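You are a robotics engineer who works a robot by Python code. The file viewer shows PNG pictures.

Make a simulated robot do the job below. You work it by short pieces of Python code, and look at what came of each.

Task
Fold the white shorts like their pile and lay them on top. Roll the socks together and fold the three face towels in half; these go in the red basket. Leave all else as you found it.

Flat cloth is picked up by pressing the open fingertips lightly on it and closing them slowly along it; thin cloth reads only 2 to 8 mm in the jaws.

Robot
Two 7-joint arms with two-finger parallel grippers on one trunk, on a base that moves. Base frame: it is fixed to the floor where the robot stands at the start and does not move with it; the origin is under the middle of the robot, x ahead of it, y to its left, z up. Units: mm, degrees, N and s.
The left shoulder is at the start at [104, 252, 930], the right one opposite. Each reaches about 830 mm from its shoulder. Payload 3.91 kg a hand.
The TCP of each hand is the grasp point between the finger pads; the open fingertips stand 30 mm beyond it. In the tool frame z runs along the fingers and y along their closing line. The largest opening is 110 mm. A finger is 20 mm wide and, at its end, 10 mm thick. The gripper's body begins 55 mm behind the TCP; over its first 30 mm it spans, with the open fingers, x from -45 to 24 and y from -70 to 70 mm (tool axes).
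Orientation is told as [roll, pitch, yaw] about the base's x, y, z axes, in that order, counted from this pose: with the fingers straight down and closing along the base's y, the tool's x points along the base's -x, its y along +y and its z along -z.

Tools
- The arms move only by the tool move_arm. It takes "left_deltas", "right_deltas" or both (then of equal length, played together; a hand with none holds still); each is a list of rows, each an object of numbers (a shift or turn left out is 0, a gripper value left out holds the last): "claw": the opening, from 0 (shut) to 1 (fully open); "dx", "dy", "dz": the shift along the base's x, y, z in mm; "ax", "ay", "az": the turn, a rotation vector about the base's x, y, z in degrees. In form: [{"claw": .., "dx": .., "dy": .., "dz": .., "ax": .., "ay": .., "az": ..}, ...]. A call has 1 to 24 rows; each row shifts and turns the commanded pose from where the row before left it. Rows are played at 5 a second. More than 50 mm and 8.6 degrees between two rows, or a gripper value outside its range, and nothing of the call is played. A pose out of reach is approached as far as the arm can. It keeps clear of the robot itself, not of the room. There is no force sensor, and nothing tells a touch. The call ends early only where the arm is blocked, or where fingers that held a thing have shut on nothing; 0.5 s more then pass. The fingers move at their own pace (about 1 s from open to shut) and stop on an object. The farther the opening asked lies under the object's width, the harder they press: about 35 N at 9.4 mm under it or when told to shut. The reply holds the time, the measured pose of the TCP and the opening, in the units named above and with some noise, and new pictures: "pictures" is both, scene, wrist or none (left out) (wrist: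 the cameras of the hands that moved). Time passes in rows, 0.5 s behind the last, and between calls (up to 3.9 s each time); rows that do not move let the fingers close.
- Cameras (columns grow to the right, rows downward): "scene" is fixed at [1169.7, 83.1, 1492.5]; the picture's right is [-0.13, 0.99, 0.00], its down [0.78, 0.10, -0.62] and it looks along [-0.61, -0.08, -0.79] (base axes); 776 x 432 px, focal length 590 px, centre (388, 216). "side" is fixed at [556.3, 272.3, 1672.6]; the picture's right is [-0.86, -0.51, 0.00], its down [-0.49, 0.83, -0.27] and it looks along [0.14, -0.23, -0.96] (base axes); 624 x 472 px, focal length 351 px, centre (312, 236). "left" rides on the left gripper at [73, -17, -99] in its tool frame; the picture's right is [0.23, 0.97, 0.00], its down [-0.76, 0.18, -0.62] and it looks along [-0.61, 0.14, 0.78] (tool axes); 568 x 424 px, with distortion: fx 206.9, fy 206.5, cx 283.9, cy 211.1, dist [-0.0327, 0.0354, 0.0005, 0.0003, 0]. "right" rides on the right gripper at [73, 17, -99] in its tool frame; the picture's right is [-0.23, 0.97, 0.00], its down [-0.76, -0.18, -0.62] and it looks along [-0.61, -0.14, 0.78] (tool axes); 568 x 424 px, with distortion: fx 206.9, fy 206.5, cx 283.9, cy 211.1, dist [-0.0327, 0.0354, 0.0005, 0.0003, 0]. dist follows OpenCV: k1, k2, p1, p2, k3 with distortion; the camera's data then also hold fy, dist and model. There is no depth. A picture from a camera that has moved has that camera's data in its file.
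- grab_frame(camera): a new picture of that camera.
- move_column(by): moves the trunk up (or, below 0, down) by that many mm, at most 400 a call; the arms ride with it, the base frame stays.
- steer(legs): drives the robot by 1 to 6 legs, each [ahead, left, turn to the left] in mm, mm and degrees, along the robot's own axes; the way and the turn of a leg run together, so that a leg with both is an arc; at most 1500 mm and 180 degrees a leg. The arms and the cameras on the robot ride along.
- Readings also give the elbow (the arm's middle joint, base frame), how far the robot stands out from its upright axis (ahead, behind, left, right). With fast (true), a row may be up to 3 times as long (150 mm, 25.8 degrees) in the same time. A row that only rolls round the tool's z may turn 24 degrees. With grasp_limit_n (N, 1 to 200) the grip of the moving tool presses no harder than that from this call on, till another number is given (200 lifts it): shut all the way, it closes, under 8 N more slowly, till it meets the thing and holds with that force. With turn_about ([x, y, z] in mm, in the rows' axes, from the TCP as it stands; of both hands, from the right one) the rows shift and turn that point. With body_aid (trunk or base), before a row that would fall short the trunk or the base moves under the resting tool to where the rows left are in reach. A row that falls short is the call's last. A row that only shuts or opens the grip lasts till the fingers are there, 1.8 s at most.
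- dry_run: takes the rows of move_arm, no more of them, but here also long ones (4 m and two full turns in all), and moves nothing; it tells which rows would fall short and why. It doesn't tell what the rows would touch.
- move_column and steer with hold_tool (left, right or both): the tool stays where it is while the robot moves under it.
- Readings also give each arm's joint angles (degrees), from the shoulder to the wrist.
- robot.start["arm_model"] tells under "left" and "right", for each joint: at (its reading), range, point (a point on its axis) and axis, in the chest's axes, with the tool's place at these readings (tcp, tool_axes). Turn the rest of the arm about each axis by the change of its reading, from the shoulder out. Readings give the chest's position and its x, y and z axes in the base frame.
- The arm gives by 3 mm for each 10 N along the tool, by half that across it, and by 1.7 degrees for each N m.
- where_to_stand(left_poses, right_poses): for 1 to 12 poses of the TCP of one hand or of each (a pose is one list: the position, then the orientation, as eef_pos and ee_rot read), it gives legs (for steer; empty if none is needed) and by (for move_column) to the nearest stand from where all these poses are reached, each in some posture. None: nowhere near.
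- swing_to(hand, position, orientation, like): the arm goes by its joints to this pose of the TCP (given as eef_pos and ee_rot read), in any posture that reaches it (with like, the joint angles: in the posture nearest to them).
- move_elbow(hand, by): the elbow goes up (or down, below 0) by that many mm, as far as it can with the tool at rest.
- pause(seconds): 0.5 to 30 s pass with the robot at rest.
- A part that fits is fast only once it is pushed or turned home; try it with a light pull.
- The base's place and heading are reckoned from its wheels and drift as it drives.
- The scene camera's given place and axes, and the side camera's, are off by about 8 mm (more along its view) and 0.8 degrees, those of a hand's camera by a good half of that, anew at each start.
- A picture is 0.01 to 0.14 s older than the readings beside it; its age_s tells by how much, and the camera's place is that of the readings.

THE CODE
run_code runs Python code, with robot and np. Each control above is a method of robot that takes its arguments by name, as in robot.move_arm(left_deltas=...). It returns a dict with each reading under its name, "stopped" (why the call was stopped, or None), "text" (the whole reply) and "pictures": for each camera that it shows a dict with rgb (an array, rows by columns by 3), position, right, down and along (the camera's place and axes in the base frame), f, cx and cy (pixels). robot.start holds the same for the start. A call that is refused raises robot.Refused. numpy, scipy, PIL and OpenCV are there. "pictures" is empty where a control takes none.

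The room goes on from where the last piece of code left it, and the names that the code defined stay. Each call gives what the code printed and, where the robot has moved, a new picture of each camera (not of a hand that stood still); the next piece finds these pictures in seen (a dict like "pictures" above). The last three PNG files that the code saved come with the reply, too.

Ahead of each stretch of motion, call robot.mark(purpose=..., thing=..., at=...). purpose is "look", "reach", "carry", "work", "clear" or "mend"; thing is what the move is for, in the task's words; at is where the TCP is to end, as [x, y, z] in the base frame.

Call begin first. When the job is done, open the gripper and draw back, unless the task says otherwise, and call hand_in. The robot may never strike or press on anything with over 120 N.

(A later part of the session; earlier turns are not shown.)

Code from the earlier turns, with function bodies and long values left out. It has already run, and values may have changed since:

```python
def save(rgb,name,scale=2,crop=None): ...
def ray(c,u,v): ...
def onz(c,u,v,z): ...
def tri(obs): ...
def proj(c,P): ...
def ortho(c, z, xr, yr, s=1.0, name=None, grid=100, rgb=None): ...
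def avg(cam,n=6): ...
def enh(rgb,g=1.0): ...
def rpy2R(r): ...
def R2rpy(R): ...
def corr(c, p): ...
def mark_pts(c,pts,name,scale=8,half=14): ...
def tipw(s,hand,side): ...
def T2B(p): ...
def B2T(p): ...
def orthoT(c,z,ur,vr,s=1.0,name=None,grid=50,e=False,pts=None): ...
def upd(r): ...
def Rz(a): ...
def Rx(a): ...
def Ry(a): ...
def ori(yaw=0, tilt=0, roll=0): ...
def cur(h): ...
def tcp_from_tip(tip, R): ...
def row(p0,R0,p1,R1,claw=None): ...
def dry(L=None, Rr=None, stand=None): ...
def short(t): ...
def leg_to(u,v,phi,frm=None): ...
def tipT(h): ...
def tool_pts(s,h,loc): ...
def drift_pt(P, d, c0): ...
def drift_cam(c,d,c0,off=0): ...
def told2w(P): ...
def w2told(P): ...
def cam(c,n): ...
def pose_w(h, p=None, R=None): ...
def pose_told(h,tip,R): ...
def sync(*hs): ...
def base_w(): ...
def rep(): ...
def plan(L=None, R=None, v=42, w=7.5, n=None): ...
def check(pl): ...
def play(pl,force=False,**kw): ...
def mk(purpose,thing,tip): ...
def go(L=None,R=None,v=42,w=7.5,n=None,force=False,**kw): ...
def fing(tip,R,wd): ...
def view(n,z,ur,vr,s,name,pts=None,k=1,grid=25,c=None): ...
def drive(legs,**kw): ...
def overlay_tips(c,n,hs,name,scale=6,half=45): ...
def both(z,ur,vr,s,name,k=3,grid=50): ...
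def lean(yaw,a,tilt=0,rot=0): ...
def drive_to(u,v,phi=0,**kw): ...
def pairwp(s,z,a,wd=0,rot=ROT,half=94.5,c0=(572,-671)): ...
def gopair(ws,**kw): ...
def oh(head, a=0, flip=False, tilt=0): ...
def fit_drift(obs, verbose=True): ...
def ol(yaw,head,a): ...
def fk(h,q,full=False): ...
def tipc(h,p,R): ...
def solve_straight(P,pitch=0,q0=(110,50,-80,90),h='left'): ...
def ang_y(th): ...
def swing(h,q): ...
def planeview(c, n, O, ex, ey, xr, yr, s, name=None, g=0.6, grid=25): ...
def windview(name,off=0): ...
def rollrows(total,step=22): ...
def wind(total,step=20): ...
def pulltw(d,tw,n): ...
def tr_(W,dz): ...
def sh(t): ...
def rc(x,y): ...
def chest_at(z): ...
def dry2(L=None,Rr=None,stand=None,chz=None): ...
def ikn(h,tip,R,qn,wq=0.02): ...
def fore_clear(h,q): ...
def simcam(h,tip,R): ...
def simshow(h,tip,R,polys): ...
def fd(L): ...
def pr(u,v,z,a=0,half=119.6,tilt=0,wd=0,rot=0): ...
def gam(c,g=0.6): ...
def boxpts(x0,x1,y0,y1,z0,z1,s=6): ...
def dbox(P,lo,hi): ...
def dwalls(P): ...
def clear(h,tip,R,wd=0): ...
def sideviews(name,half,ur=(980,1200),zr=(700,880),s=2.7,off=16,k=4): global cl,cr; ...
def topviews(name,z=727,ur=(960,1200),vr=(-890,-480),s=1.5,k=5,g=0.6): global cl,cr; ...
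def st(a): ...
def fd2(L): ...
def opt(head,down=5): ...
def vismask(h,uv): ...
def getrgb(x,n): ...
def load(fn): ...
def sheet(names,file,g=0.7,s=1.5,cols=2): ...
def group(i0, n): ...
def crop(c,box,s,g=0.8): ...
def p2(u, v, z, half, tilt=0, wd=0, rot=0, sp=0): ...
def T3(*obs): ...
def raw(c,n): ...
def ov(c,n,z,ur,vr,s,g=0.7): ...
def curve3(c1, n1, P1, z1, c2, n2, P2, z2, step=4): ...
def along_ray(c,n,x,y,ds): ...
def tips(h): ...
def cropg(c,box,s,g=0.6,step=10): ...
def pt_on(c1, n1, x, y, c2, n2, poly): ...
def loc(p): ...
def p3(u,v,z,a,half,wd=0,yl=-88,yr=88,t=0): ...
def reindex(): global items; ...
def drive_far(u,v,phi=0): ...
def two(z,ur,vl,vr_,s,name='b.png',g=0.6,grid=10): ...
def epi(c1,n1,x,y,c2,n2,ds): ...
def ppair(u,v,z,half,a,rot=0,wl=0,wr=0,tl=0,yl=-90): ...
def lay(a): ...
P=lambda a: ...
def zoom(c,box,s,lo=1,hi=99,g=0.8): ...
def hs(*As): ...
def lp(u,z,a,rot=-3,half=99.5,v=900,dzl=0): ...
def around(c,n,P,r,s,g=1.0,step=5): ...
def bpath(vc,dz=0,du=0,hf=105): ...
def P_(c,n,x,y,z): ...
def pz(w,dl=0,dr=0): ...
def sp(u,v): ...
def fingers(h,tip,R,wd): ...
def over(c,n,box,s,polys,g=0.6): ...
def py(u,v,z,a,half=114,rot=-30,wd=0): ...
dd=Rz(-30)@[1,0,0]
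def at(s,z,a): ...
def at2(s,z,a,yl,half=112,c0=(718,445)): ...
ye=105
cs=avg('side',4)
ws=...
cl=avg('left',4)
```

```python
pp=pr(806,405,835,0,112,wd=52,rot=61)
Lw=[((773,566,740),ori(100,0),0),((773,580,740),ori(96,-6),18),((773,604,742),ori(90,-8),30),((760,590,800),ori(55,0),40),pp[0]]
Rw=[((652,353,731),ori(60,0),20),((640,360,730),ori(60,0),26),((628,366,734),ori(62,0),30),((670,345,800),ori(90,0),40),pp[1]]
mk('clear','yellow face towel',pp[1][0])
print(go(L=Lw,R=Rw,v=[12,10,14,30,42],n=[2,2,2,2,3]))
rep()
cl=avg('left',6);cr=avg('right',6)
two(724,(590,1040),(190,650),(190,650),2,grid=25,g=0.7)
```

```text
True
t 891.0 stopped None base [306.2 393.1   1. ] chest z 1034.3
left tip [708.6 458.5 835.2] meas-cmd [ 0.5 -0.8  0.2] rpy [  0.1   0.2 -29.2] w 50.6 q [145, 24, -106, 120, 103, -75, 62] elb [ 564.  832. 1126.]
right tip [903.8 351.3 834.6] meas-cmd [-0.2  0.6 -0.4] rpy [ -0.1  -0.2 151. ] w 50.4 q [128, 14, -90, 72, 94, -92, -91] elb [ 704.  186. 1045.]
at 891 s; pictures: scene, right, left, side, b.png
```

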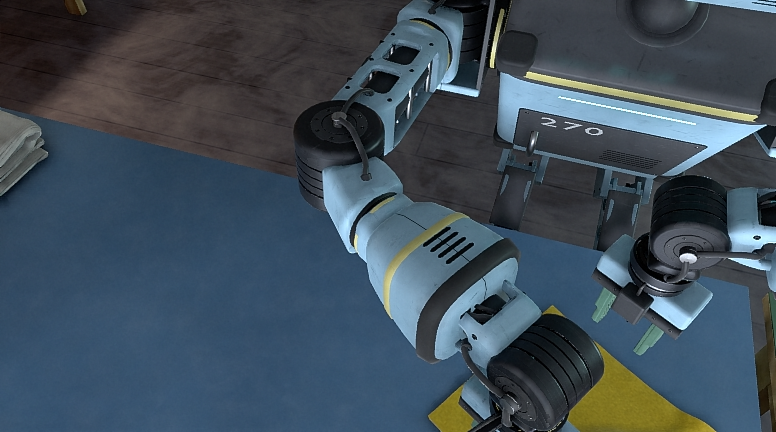

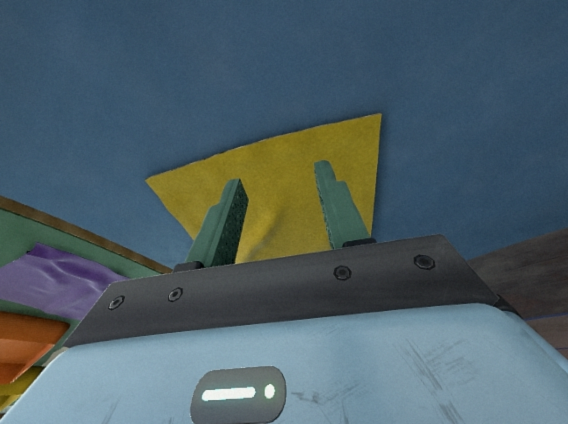

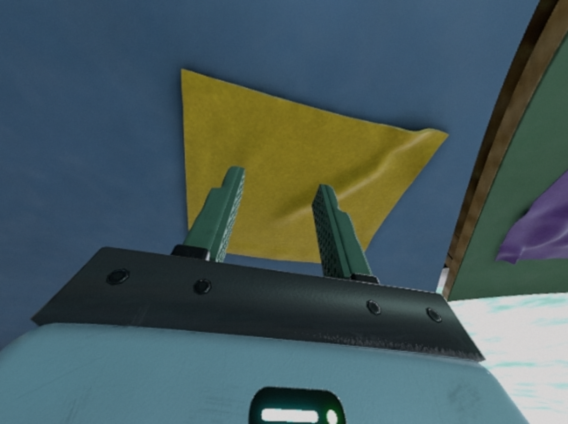

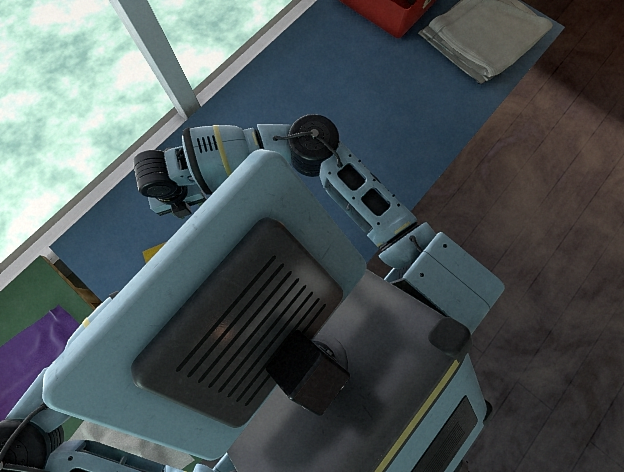

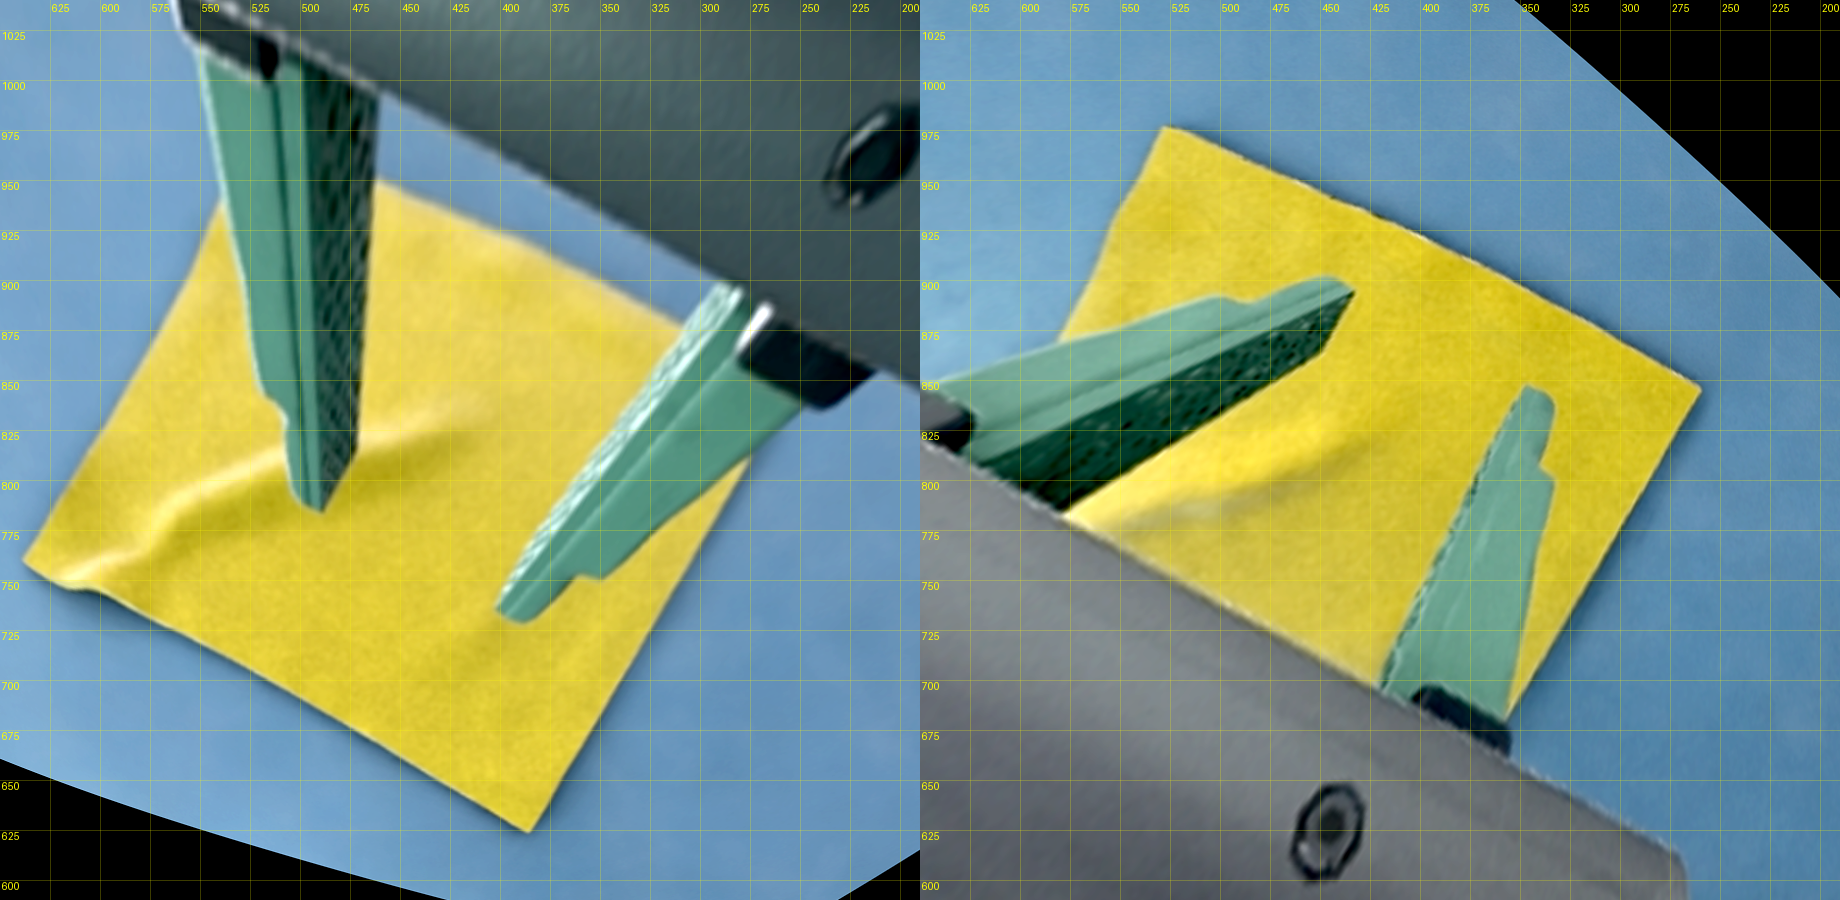

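```python
print(P_(cl,'left',181,69,723),P_(cl,'left',448,133,724),P_(cr,'right',381,114,723),P_(cr,'right',146,180,723))
uc,vc_,hf,rt=802.8,455.2,106.5,60.6
mk('reach','yellow face towel',pr(uc,vc_,722,0,hf,rot=rt)[0][0])
print(gopair([pr(uc,vc_,752,0,hf,wd=52,rot=rt),pz(pr(uc,vc_,722,0,hf,wd=52,rot=rt),-1,-0.5),pz(pr(uc,vc_,722,0,hf,wd=0,rot=rt),-1,-0.5),pz(pr(uc,vc_,722,0,hf,wd=0,rot=rt),-1,-0.5)],v=[32,12,10,10],n=[2,2,8,1]))
rep()
cl=avg('left',6);cr=avg('right',6)
two(724,(590,1040),(190,650),(190,650),2,grid=25,g=0.7)
```

```text
[624.2 385.2 723. ] [758.1 638.2 724. ] [844.3 259.7 723. ] [975.7 528.  723. ]
True
t 900.7 stopped None base [306.2 393.2   1. ] chest z 1034.2
left tip [710.8 506.6 724.3] meas-cmd [ 0.8 -0.9  3.3] rpy [ -0.   -0.2 -29.6] w 6.8 q [136, 29, -118, 122, 86, -66, 62] elb [ 562.  863. 1068.]
right tip [896.2 403.5 725.2] meas-cmd [0.6 0.6 3.7] rpy [ -0.5  -0.1 150.7] w 4.4 q [119, 5, -96, 66, 88, -82, -89] elb [699. 233. 990.]
at 901 s; pictures: scene, right, left, side, b.png
```

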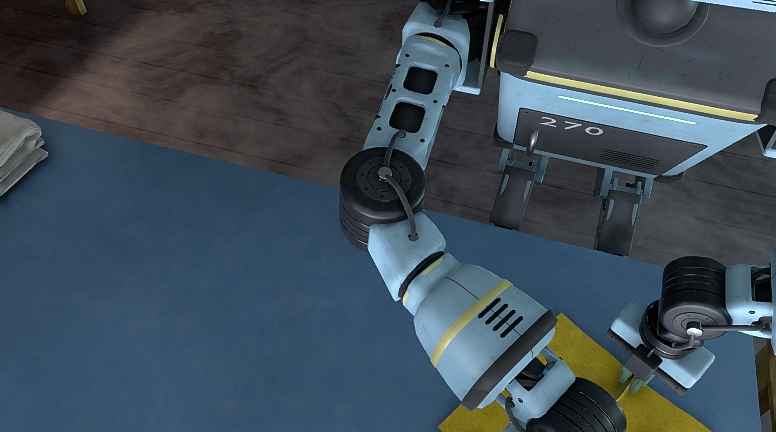

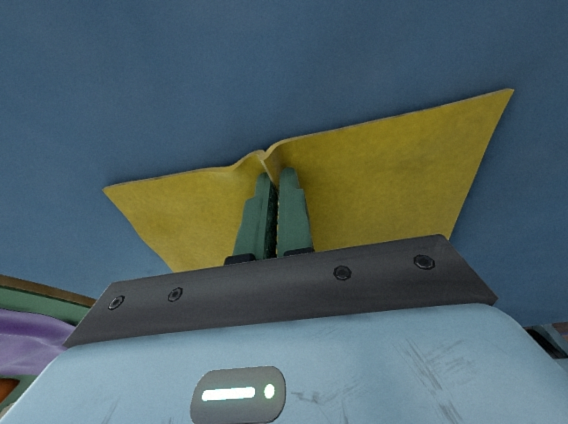

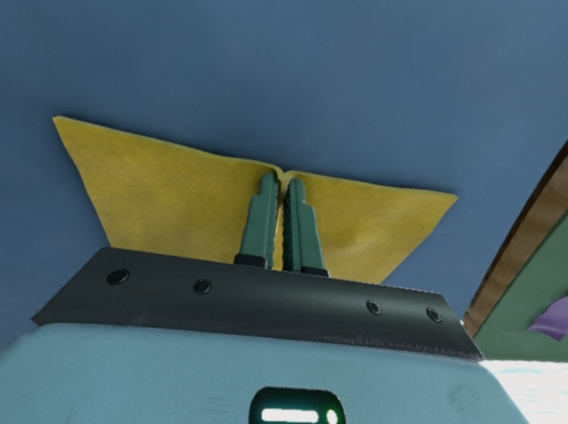

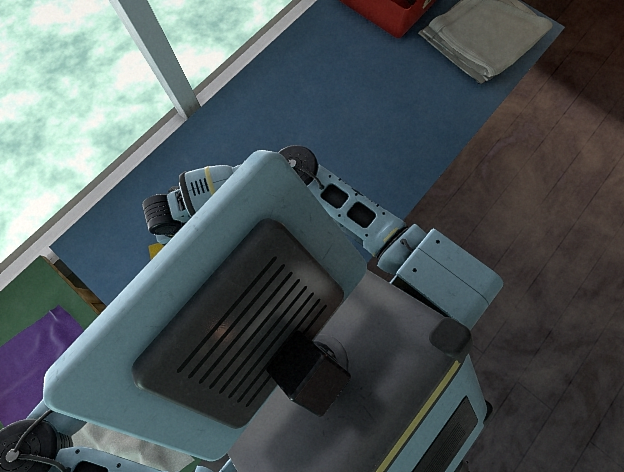

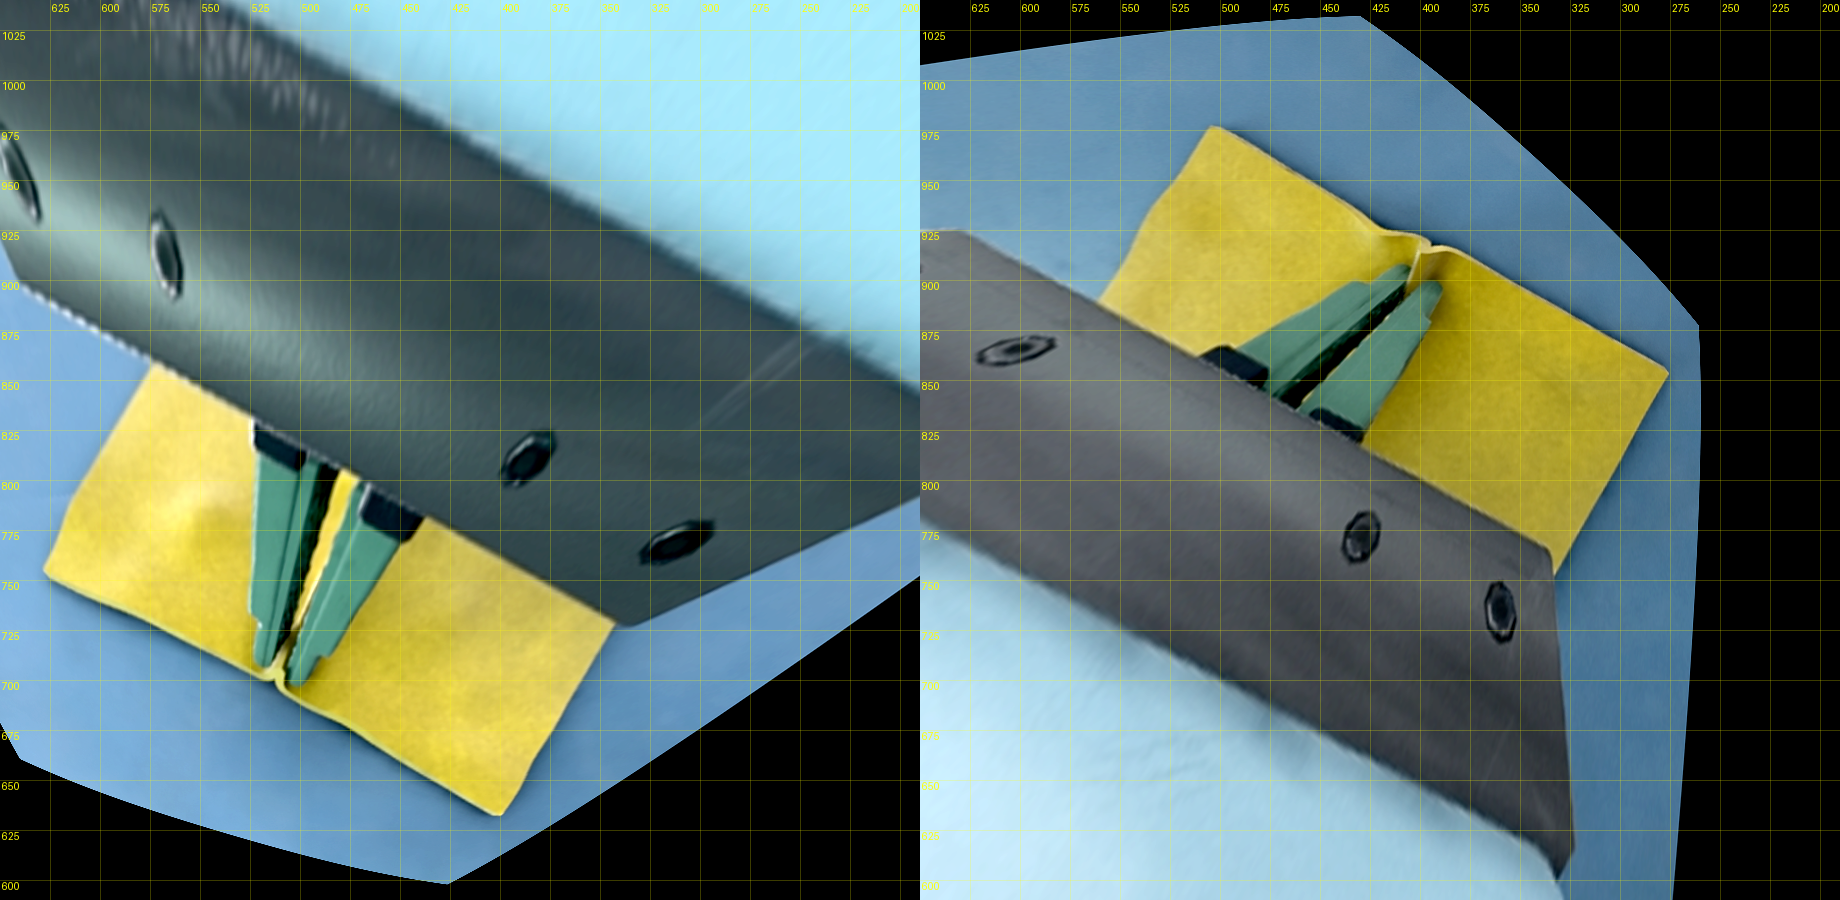

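```python
bw=base_w()
mk('work','yellow face towel: fold it in half',pr(bw[0]+520,bw[1]-30,1000,18,hf)[0][0])
print(gopair([pr(uc,vc_,770,0,hf,rot=rt),pr(uc,vc_,872,0,hf,rot=rt),pr(uc+8,vc_-30,925,6,hf,rot=40),pr(uc+16,vc_-62,968,12,hf,rot=20),pr(bw[0]+520,bw[1]-30,1000,18,hf)],v=[16,28,32,32,32]))
rep()
cl=avg('left',3);cr=avg('right',3);cl=avg('left',3)
hs(cropg(cl,(200,45,360,275),4,g=0.7),cropg(cr,(200,45,360,275),4,g=0.6)).save('w.png')
```

```text
True
t 904.6 stopped None base [306.2 393.2   1. ] chest z 1034.6
left tip [ 827.   468.9 1000.7] meas-cmd [ 0.8 -0.7  0.7] rpy [ 18.    0.3 -89.9] w 4.0 q [152, 24, -91, 102, 99, -91, -14] elb [ 546.  832. 1168.]
right tip [ 826.3  257.  1000.2] meas-cmd [0.1 0.3 0.2] rpy [-18.2   0.   89.9] w 4.0 q [147, 36, -84, 108, 96, -97, -17] elb [ 658.   52. 1137.]
at 907 s; pictures: scene, right, left, side, w.png
```

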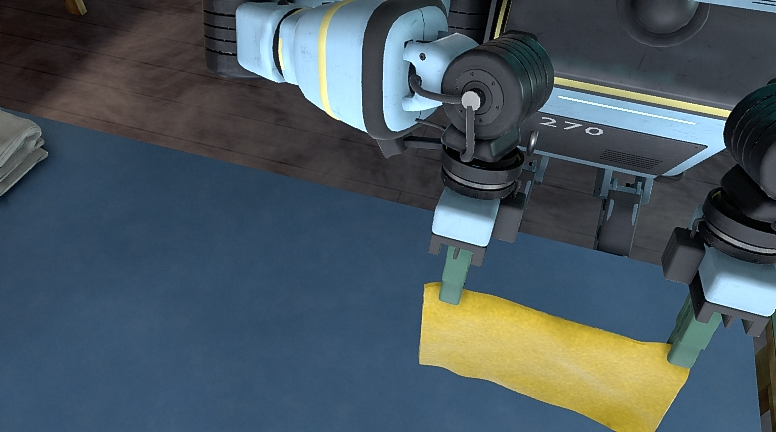

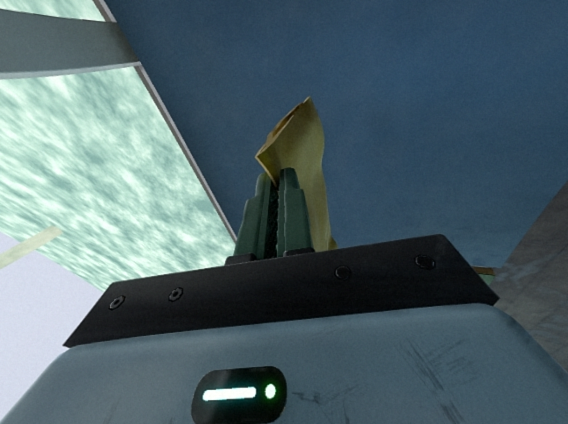

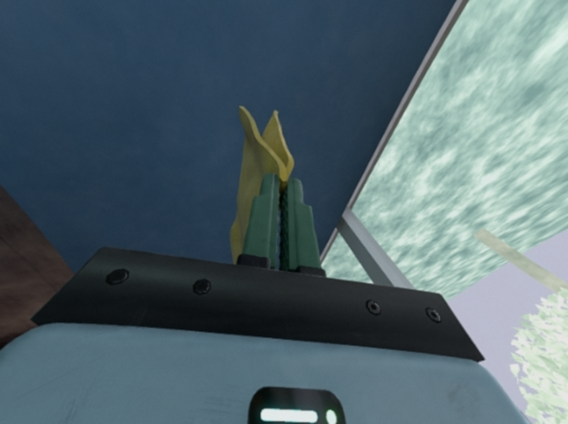

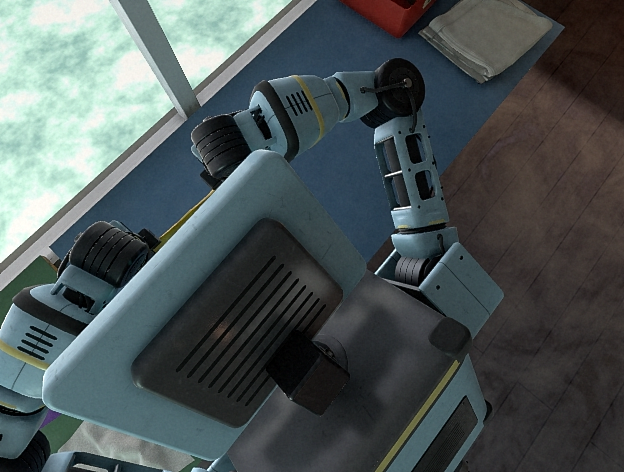

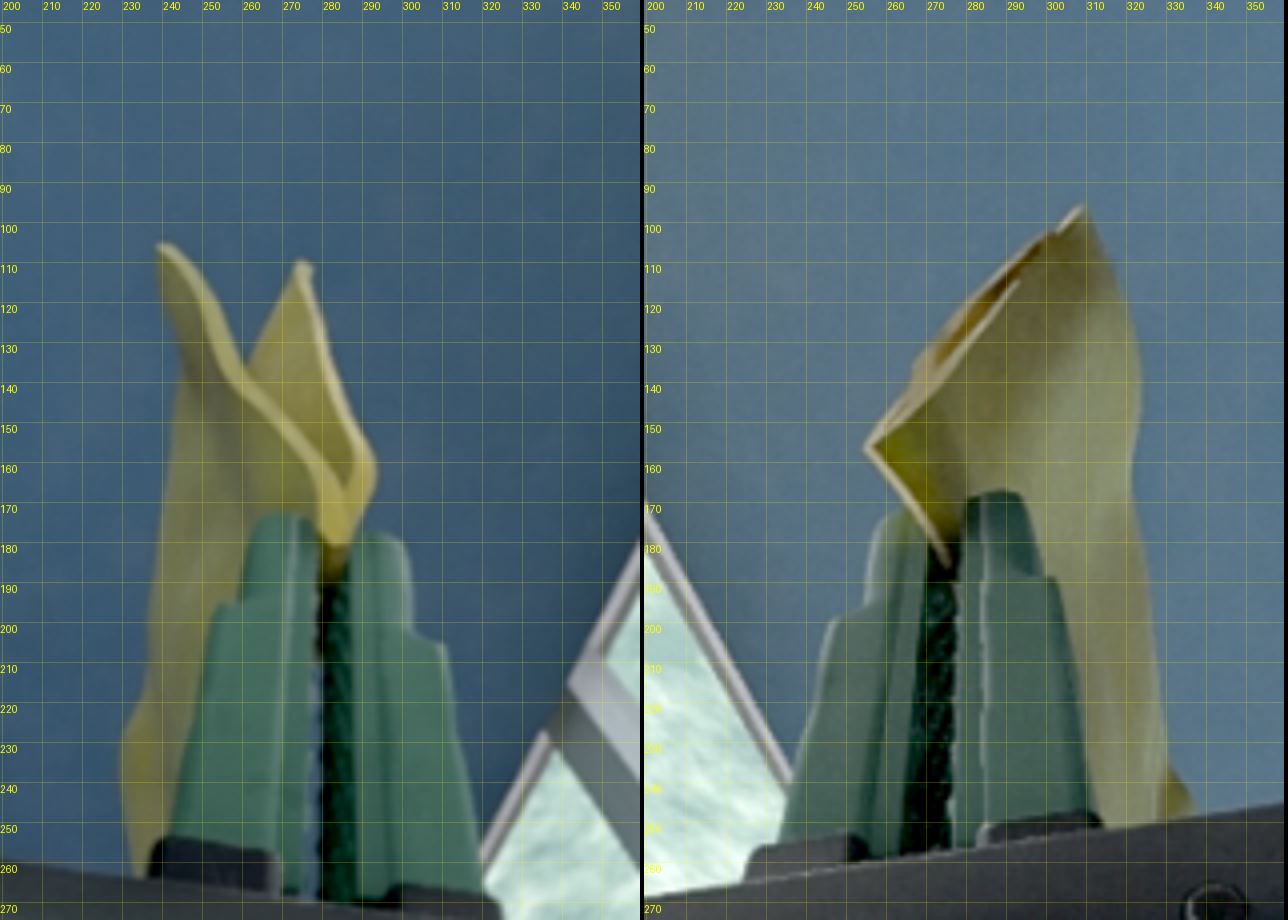

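```python
mk('carry','yellow face towel',(832,-550,1000))
drive_to(315,-632,0.3)
rep()
cl=avg('left',5);cr=avg('right',5)
two(823,(780,1230),(-900,-440),(-920,-460),1.5,grid=50,g=0.6)
```

```text
t 916.4 stopped None base [ 306.6 -635.1    0.3] chest z 1034.5
left tip [ 825.2 -559.8 1000.4] meas-cmd [0. 0. 0.] rpy [ 17.9   0.3 -90.2] w 4.0 q [152, 24, -91, 102, 99, -91, -13] elb [ 702. -184. 1168.]
right tip [ 823.5 -772.2  999.6] meas-cmd [0. 0. 0.] rpy [-18.2   0.   89.6] w 4.0 q [147, 36, -84, 108, 96, -97, -17] elb [ 809. -965. 1137.]
at 917 s; pictures: scene, right, left, side, b.png
```

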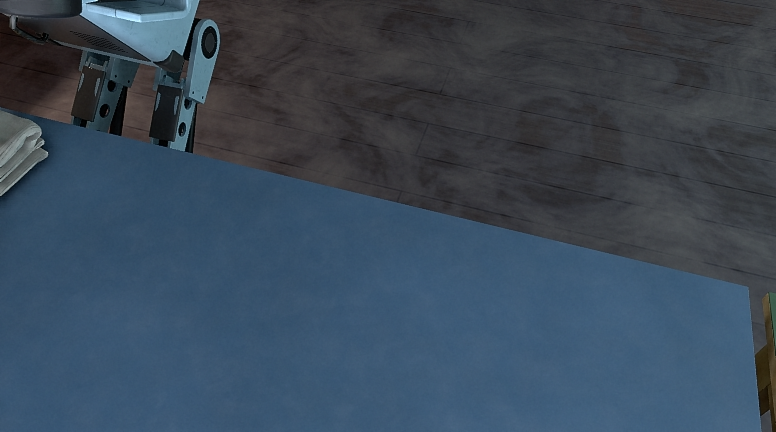

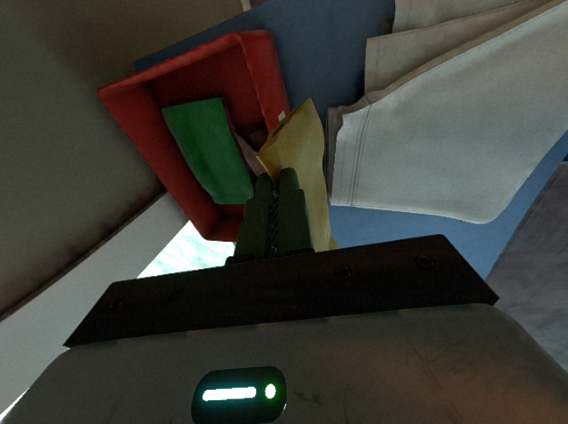

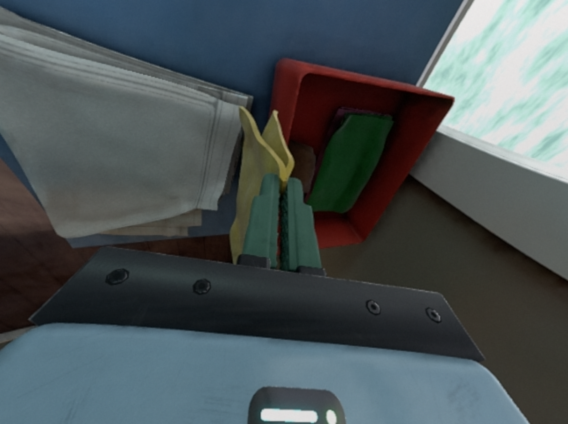

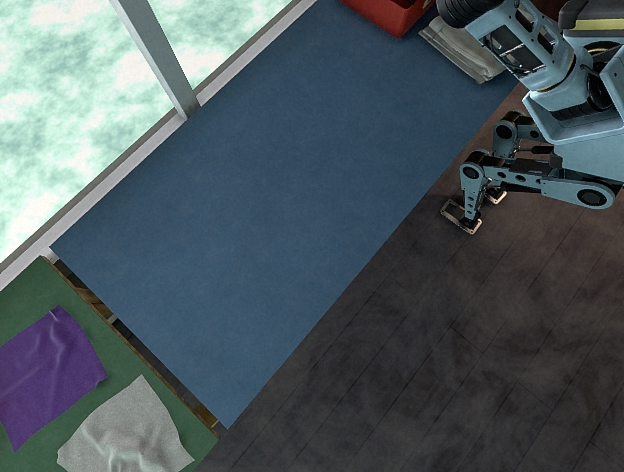

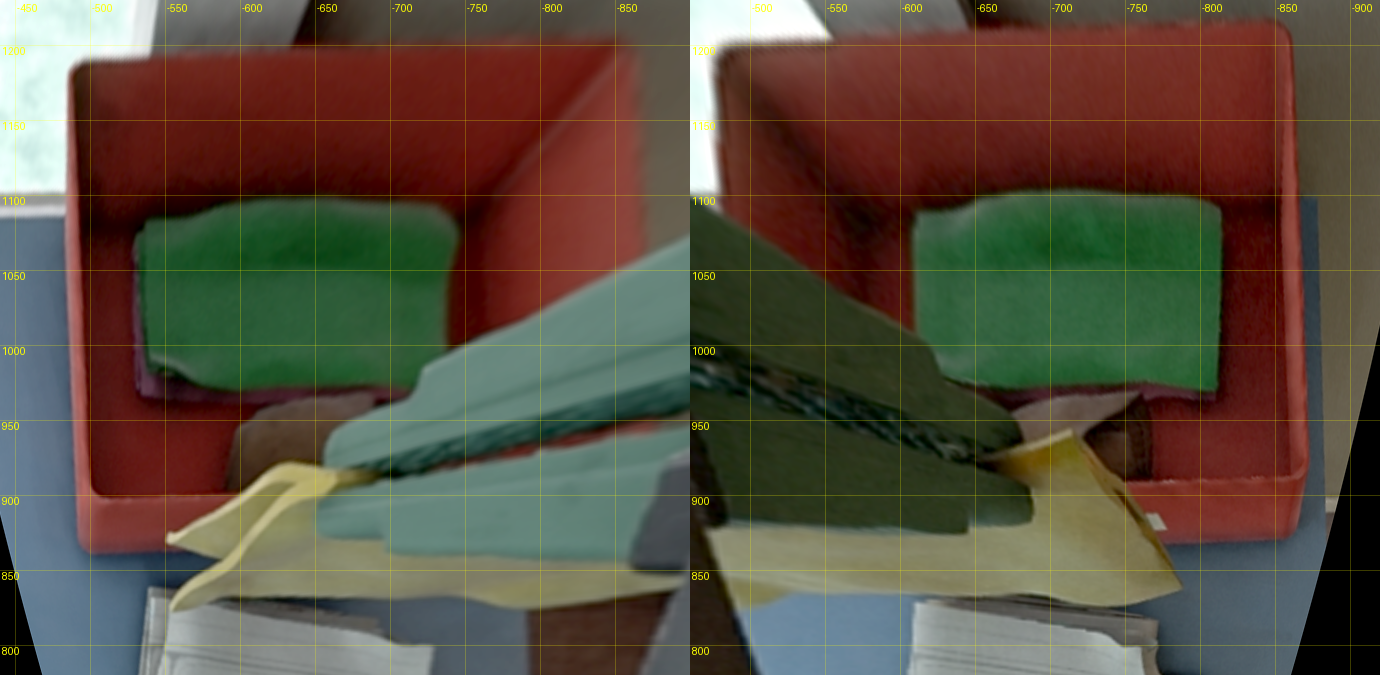

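```python
fd([(cl,'left',(1190,-485,823),(1172,-496)),(cr,'right',(1218,-860,823),(1186,-872)),(cr,'right',(1202,-476,823),(1183,-488)),(cl,'left',(899,-501,823),(881,-503)),(cr,'right',(913,-863,823),(882,-865))])
rep()
vb=-682;dz=24
wa=[pr(1070,vb,1000,42,hf,-5),pr(1120,vb,960,50,hf,-5),pr(1146,vb,902,52,hf,-5)]
ws=[pr(1149,vb,860+dz,52,hf,-5),pr(1127,vb,846+dz,48,hf,-5),pr(1093,vb,821+dz,44,hf,-5),pr(1062,vb,791+dz,39,hf,-6),pr(1036,vb,763+dz,33,hf,-8),pr(1020,vb,743+dz,27,hf,-9)]
print(check(plan([w[0] for w in wa+ws],[w[1] for w in wa+ws],36,7.5,None)))
two(823,(780,1230),(-900,-440),(-920,-460),1.5,grid=50,g=0.6)
```

```text
drift [-119.91    8.15  -10.67] was [-100.6  -14.4    0. ] -8.72 res [-0.5 -0.5  0.7 -0.2  0.8  0.1 -0.9  0.4 -0.2  0.2]
t 916.4 stopped None base [ 283.5 -616.4   -1.6] chest z 1034.5
left tip [ 804.4 -558.8 1000.4] meas-cmd [0. 0. 0.] rpy [ 17.9   0.3 -92.1] w 4.0 q [152, 24, -91, 102, 99, -91, -13] elb [ 702. -184. 1168.]
right tip [ 795.5 -771.   999.6] meas-cmd [0. 0. 0.] rpy [-18.2   0.   87.7] w 4.0 q [147, 36, -84, 108, 96, -97, -17] elb [ 809. -965. 1137.]
(20, 'left hand would fall short: row 13 (row 13: the arm is stretched; short by 8.0 mm and 0.0 degrees; another posture of the arm reaches the last pose; with body_aid the robot looks for a place from which the rows are in reach)')
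at 917 s; pictures: scene, side, b.png
```

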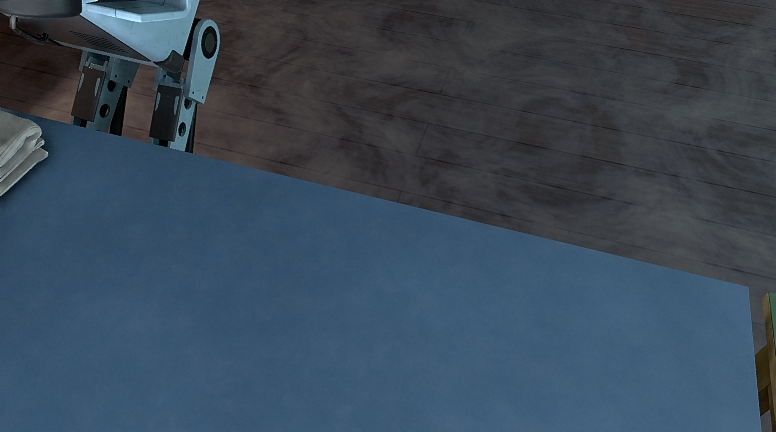

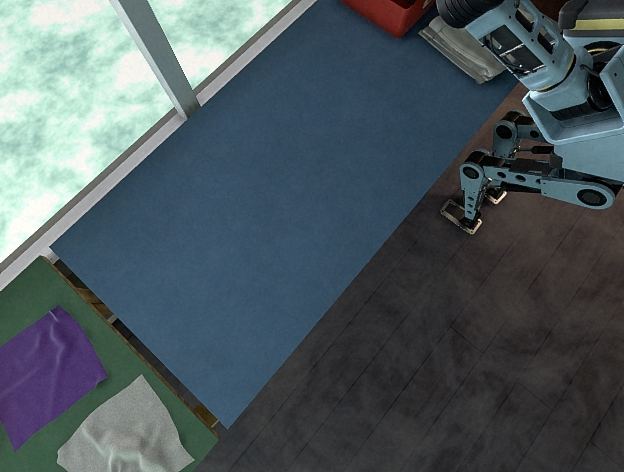

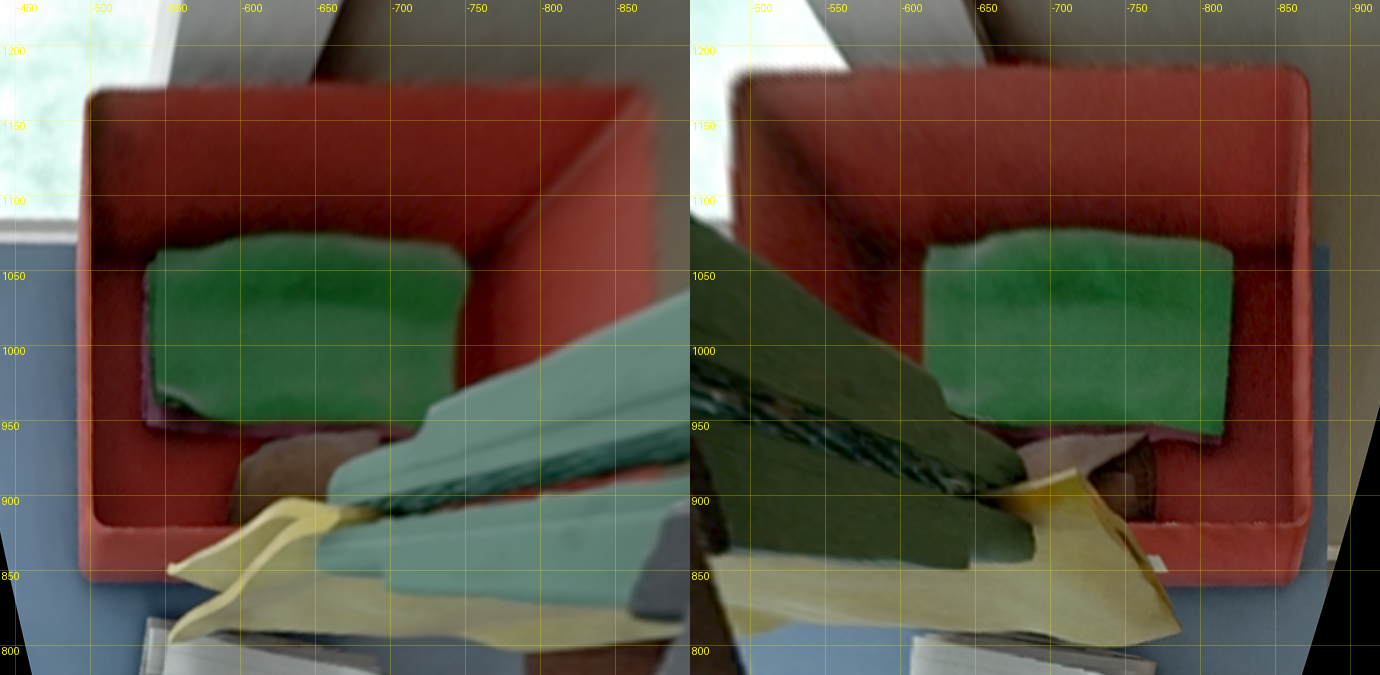

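```python
wa=[pr(1070,vb,1000,45,hf,-3),pr(1120,vb,960,55,hf,-1),pr(1146,vb,902,57,hf,0)]
ws=[pr(1149,vb,860+dz,57,hf,0),pr(1127,vb,846+dz,51,hf,-2),pr(1093,vb,821+dz,45,hf,-4),pr(1062,vb,791+dz,39,hf,-6),pr(1036,vb,763+dz,33,hf,-8),pr(1020,vb,743+dz,27,hf,-9)]
N,t=check(plan([w[0] for w in wa+ws],[w[1] for w in wa+ws],36,7.5,None));print(t)
for w in wa[-1:]+ws: print(w[0][0].round(),clear('left',*w[0]),clear('right',*w[1]))
if 'every row' in t:
    mk('carry','yellow face towel',ws[-1][0][0])
    print(gopair(wa,v=[42,28,22]))
    rep()
    cl=avg('left',5);cr=avg('right',5)
    hs(cropg(cl,(110,40,350,275),3.5,g=0.45,step=20),cropg(cr,(210,40,450,275),3.5,g=0.45,step=20)).save('w.png')
```

```text
every row is in reach
[1146. -576.  902.] {'body': 82, 'cam': 112, 'fing': 76, 'cyl': 135, 'wrist': 156, 'roll': 123, 'low': 887, 'umax': 1153} {'body': 82, 'cam': 112, 'fing': 76, 'cyl': 135, 'wrist': 156, 'roll': 123, 'low': 887, 'umax': 1153}
[1149. -576.  884.] {'body': 69, 'cam': 94, 'fing': 58, 'cyl': 119, 'wrist': 139, 'roll': 107, 'low': 869, 'umax': 1156} {'body': 69, 'cam': 94, 'fing': 58, 'cyl': 119, 'wrist': 139, 'roll': 107, 'low': 869, 'umax': 1156}
[1127. -576.  870.] {'body': 70, 'cam': 95, 'fing': 64, 'cyl': 121, 'wrist': 143, 'roll': 97, 'low': 861, 'umax': 1135} {'body': 70, 'cam': 95, 'fing': 64, 'cyl': 121, 'wrist': 143, 'roll': 97, 'low': 861, 'umax': 1135}
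[1093. -576.  845.] {'body': 66, 'cam': 84, 'fing': 67, 'cyl': 113, 'wrist': 130, 'roll': 80, 'low': 837, 'umax': 1102} {'body': 66, 'cam': 84, 'fing': 67, 'cyl': 113, 'wrist': 130, 'roll': 80, 'low': 837, 'umax': 1102}
[1062. -576.  815.] {'body': 62, 'cam': 69, 'fing': 66, 'cyl': 95, 'wrist': 112, 'roll': 60, 'low': 807, 'umax': 1072} {'body': 62, 'cam': 69, 'fing': 66, 'cyl': 95, 'wrist': 112, 'roll': 60, 'low': 807, 'umax': 1072}
[1036. -576.  787.] {'body': 38, 'cam': 54, 'fing': 66, 'cyl': 73, 'wrist': 96, 'roll': 42, 'low': 780, 'umax': 1047} {'body': 38, 'cam': 54, 'fing': 66, 'cyl': 73, 'wrist': 96, 'roll': 42, 'low': 780, 'umax': 1047}
[1020. -576.  767.] {'body': 26, 'cam': 46, 'fing': 66, 'cyl': 62, 'wrist': 89, 'roll': 27, 'low': 762, 'umax': 1031} {'body': 26, 'cam': 46, 'fing': 66, 'cyl': 62, 'wrist': 89, 'roll': 31, 'low': 762, 'umax': 1031}
True
t 920.4 stopped None base [ 283.5 -616.3   -1.6] chest z 1034.5
left tip [1147.1 -575.   902.5] meas-cmd [1.1 0.5 0.5] rpy [ 56.8   0.1 -90. ] w 4.0 q [129, -1, -106, 37, 59, -44, -30] elb [ 776. -319. 1043.]
right tip [1145.6 -788.5  901.7] meas-cmd [-0.4 -0.  -0.3] rpy [-56.9   0.   90. ] w 4.0 q [126, 14, -94, 49, 53, -44, -39] elb [ 857. -836. 1031.]
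at 921 s; pictures: scene, right, left, side, w.png
```

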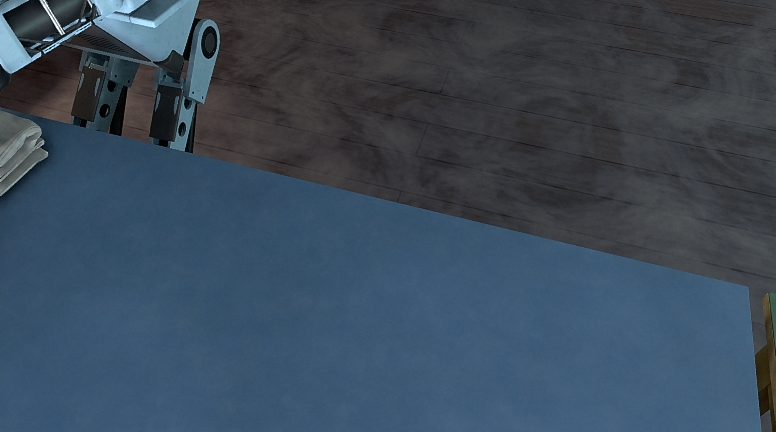

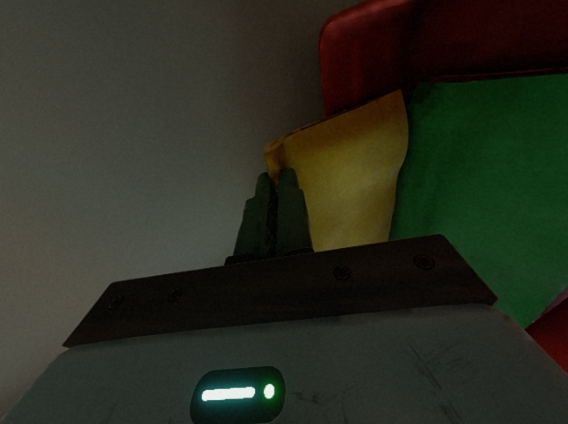

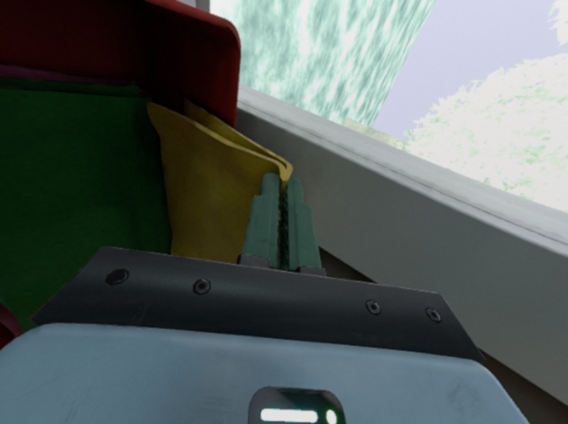

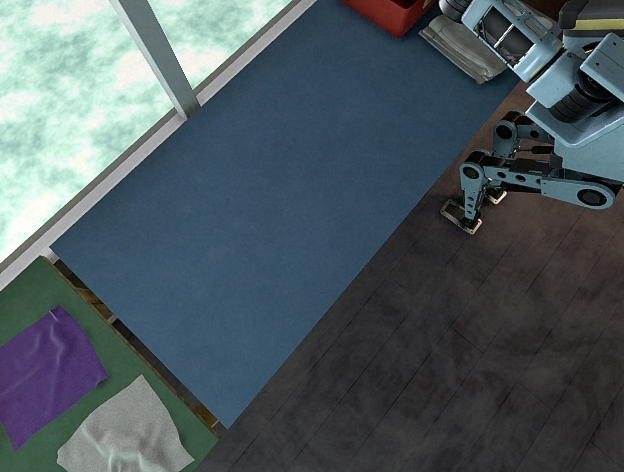

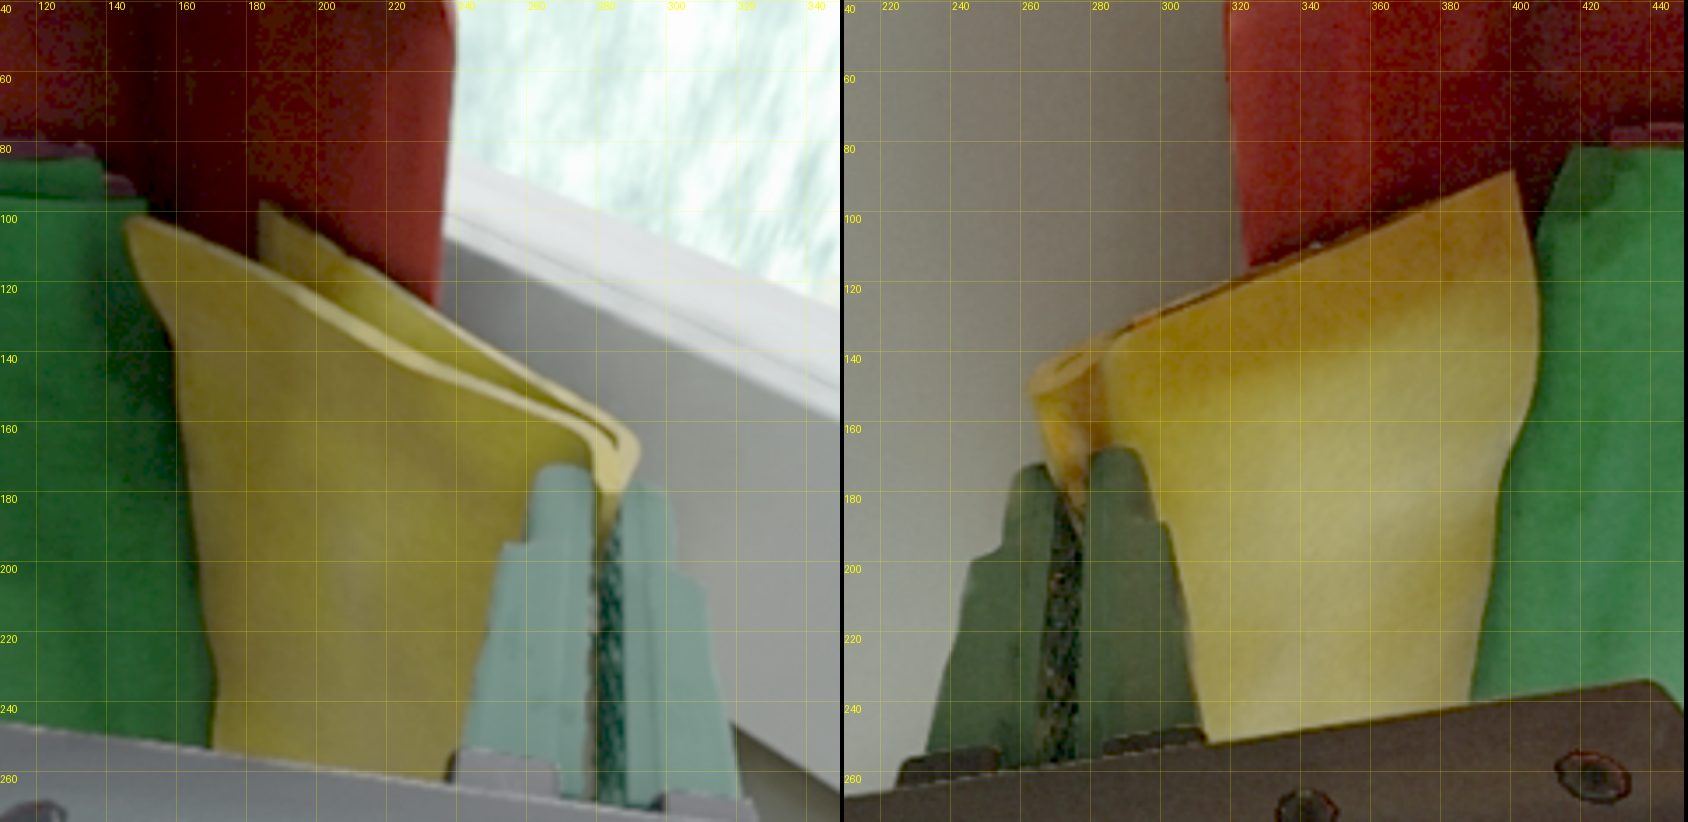

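```python
print(gopair(ws,v=13))
rep()
cl=avg('left',5);cr=avg('right',5)
two(753,(960,1220),(-680,-480),(-880,-680),3,grid=25,g=0.45)
```

```text
True
t 925.0 stopped None base [ 283.6 -616.3   -1.6] chest z 1034.6
left tip [1021.  -575.6  767. ] meas-cmd [ 1.  -0.1  0. ] rpy [ 27.4   8.  -86.1] w 4.0 q [124, 1, -105, 51, 71, -70, -30] elb [ 776. -307. 1015.]
right tip [1019.8 -788.3  766.8] meas-cmd [-0.2  0.2 -0.2] rpy [-26.9   8.   86.1] w 3.8 q [123, 17, -98, 63, 66, -70, -37] elb [ 856. -852. 1009.]
at 925 s; pictures: scene, right, left, side, b.png
```

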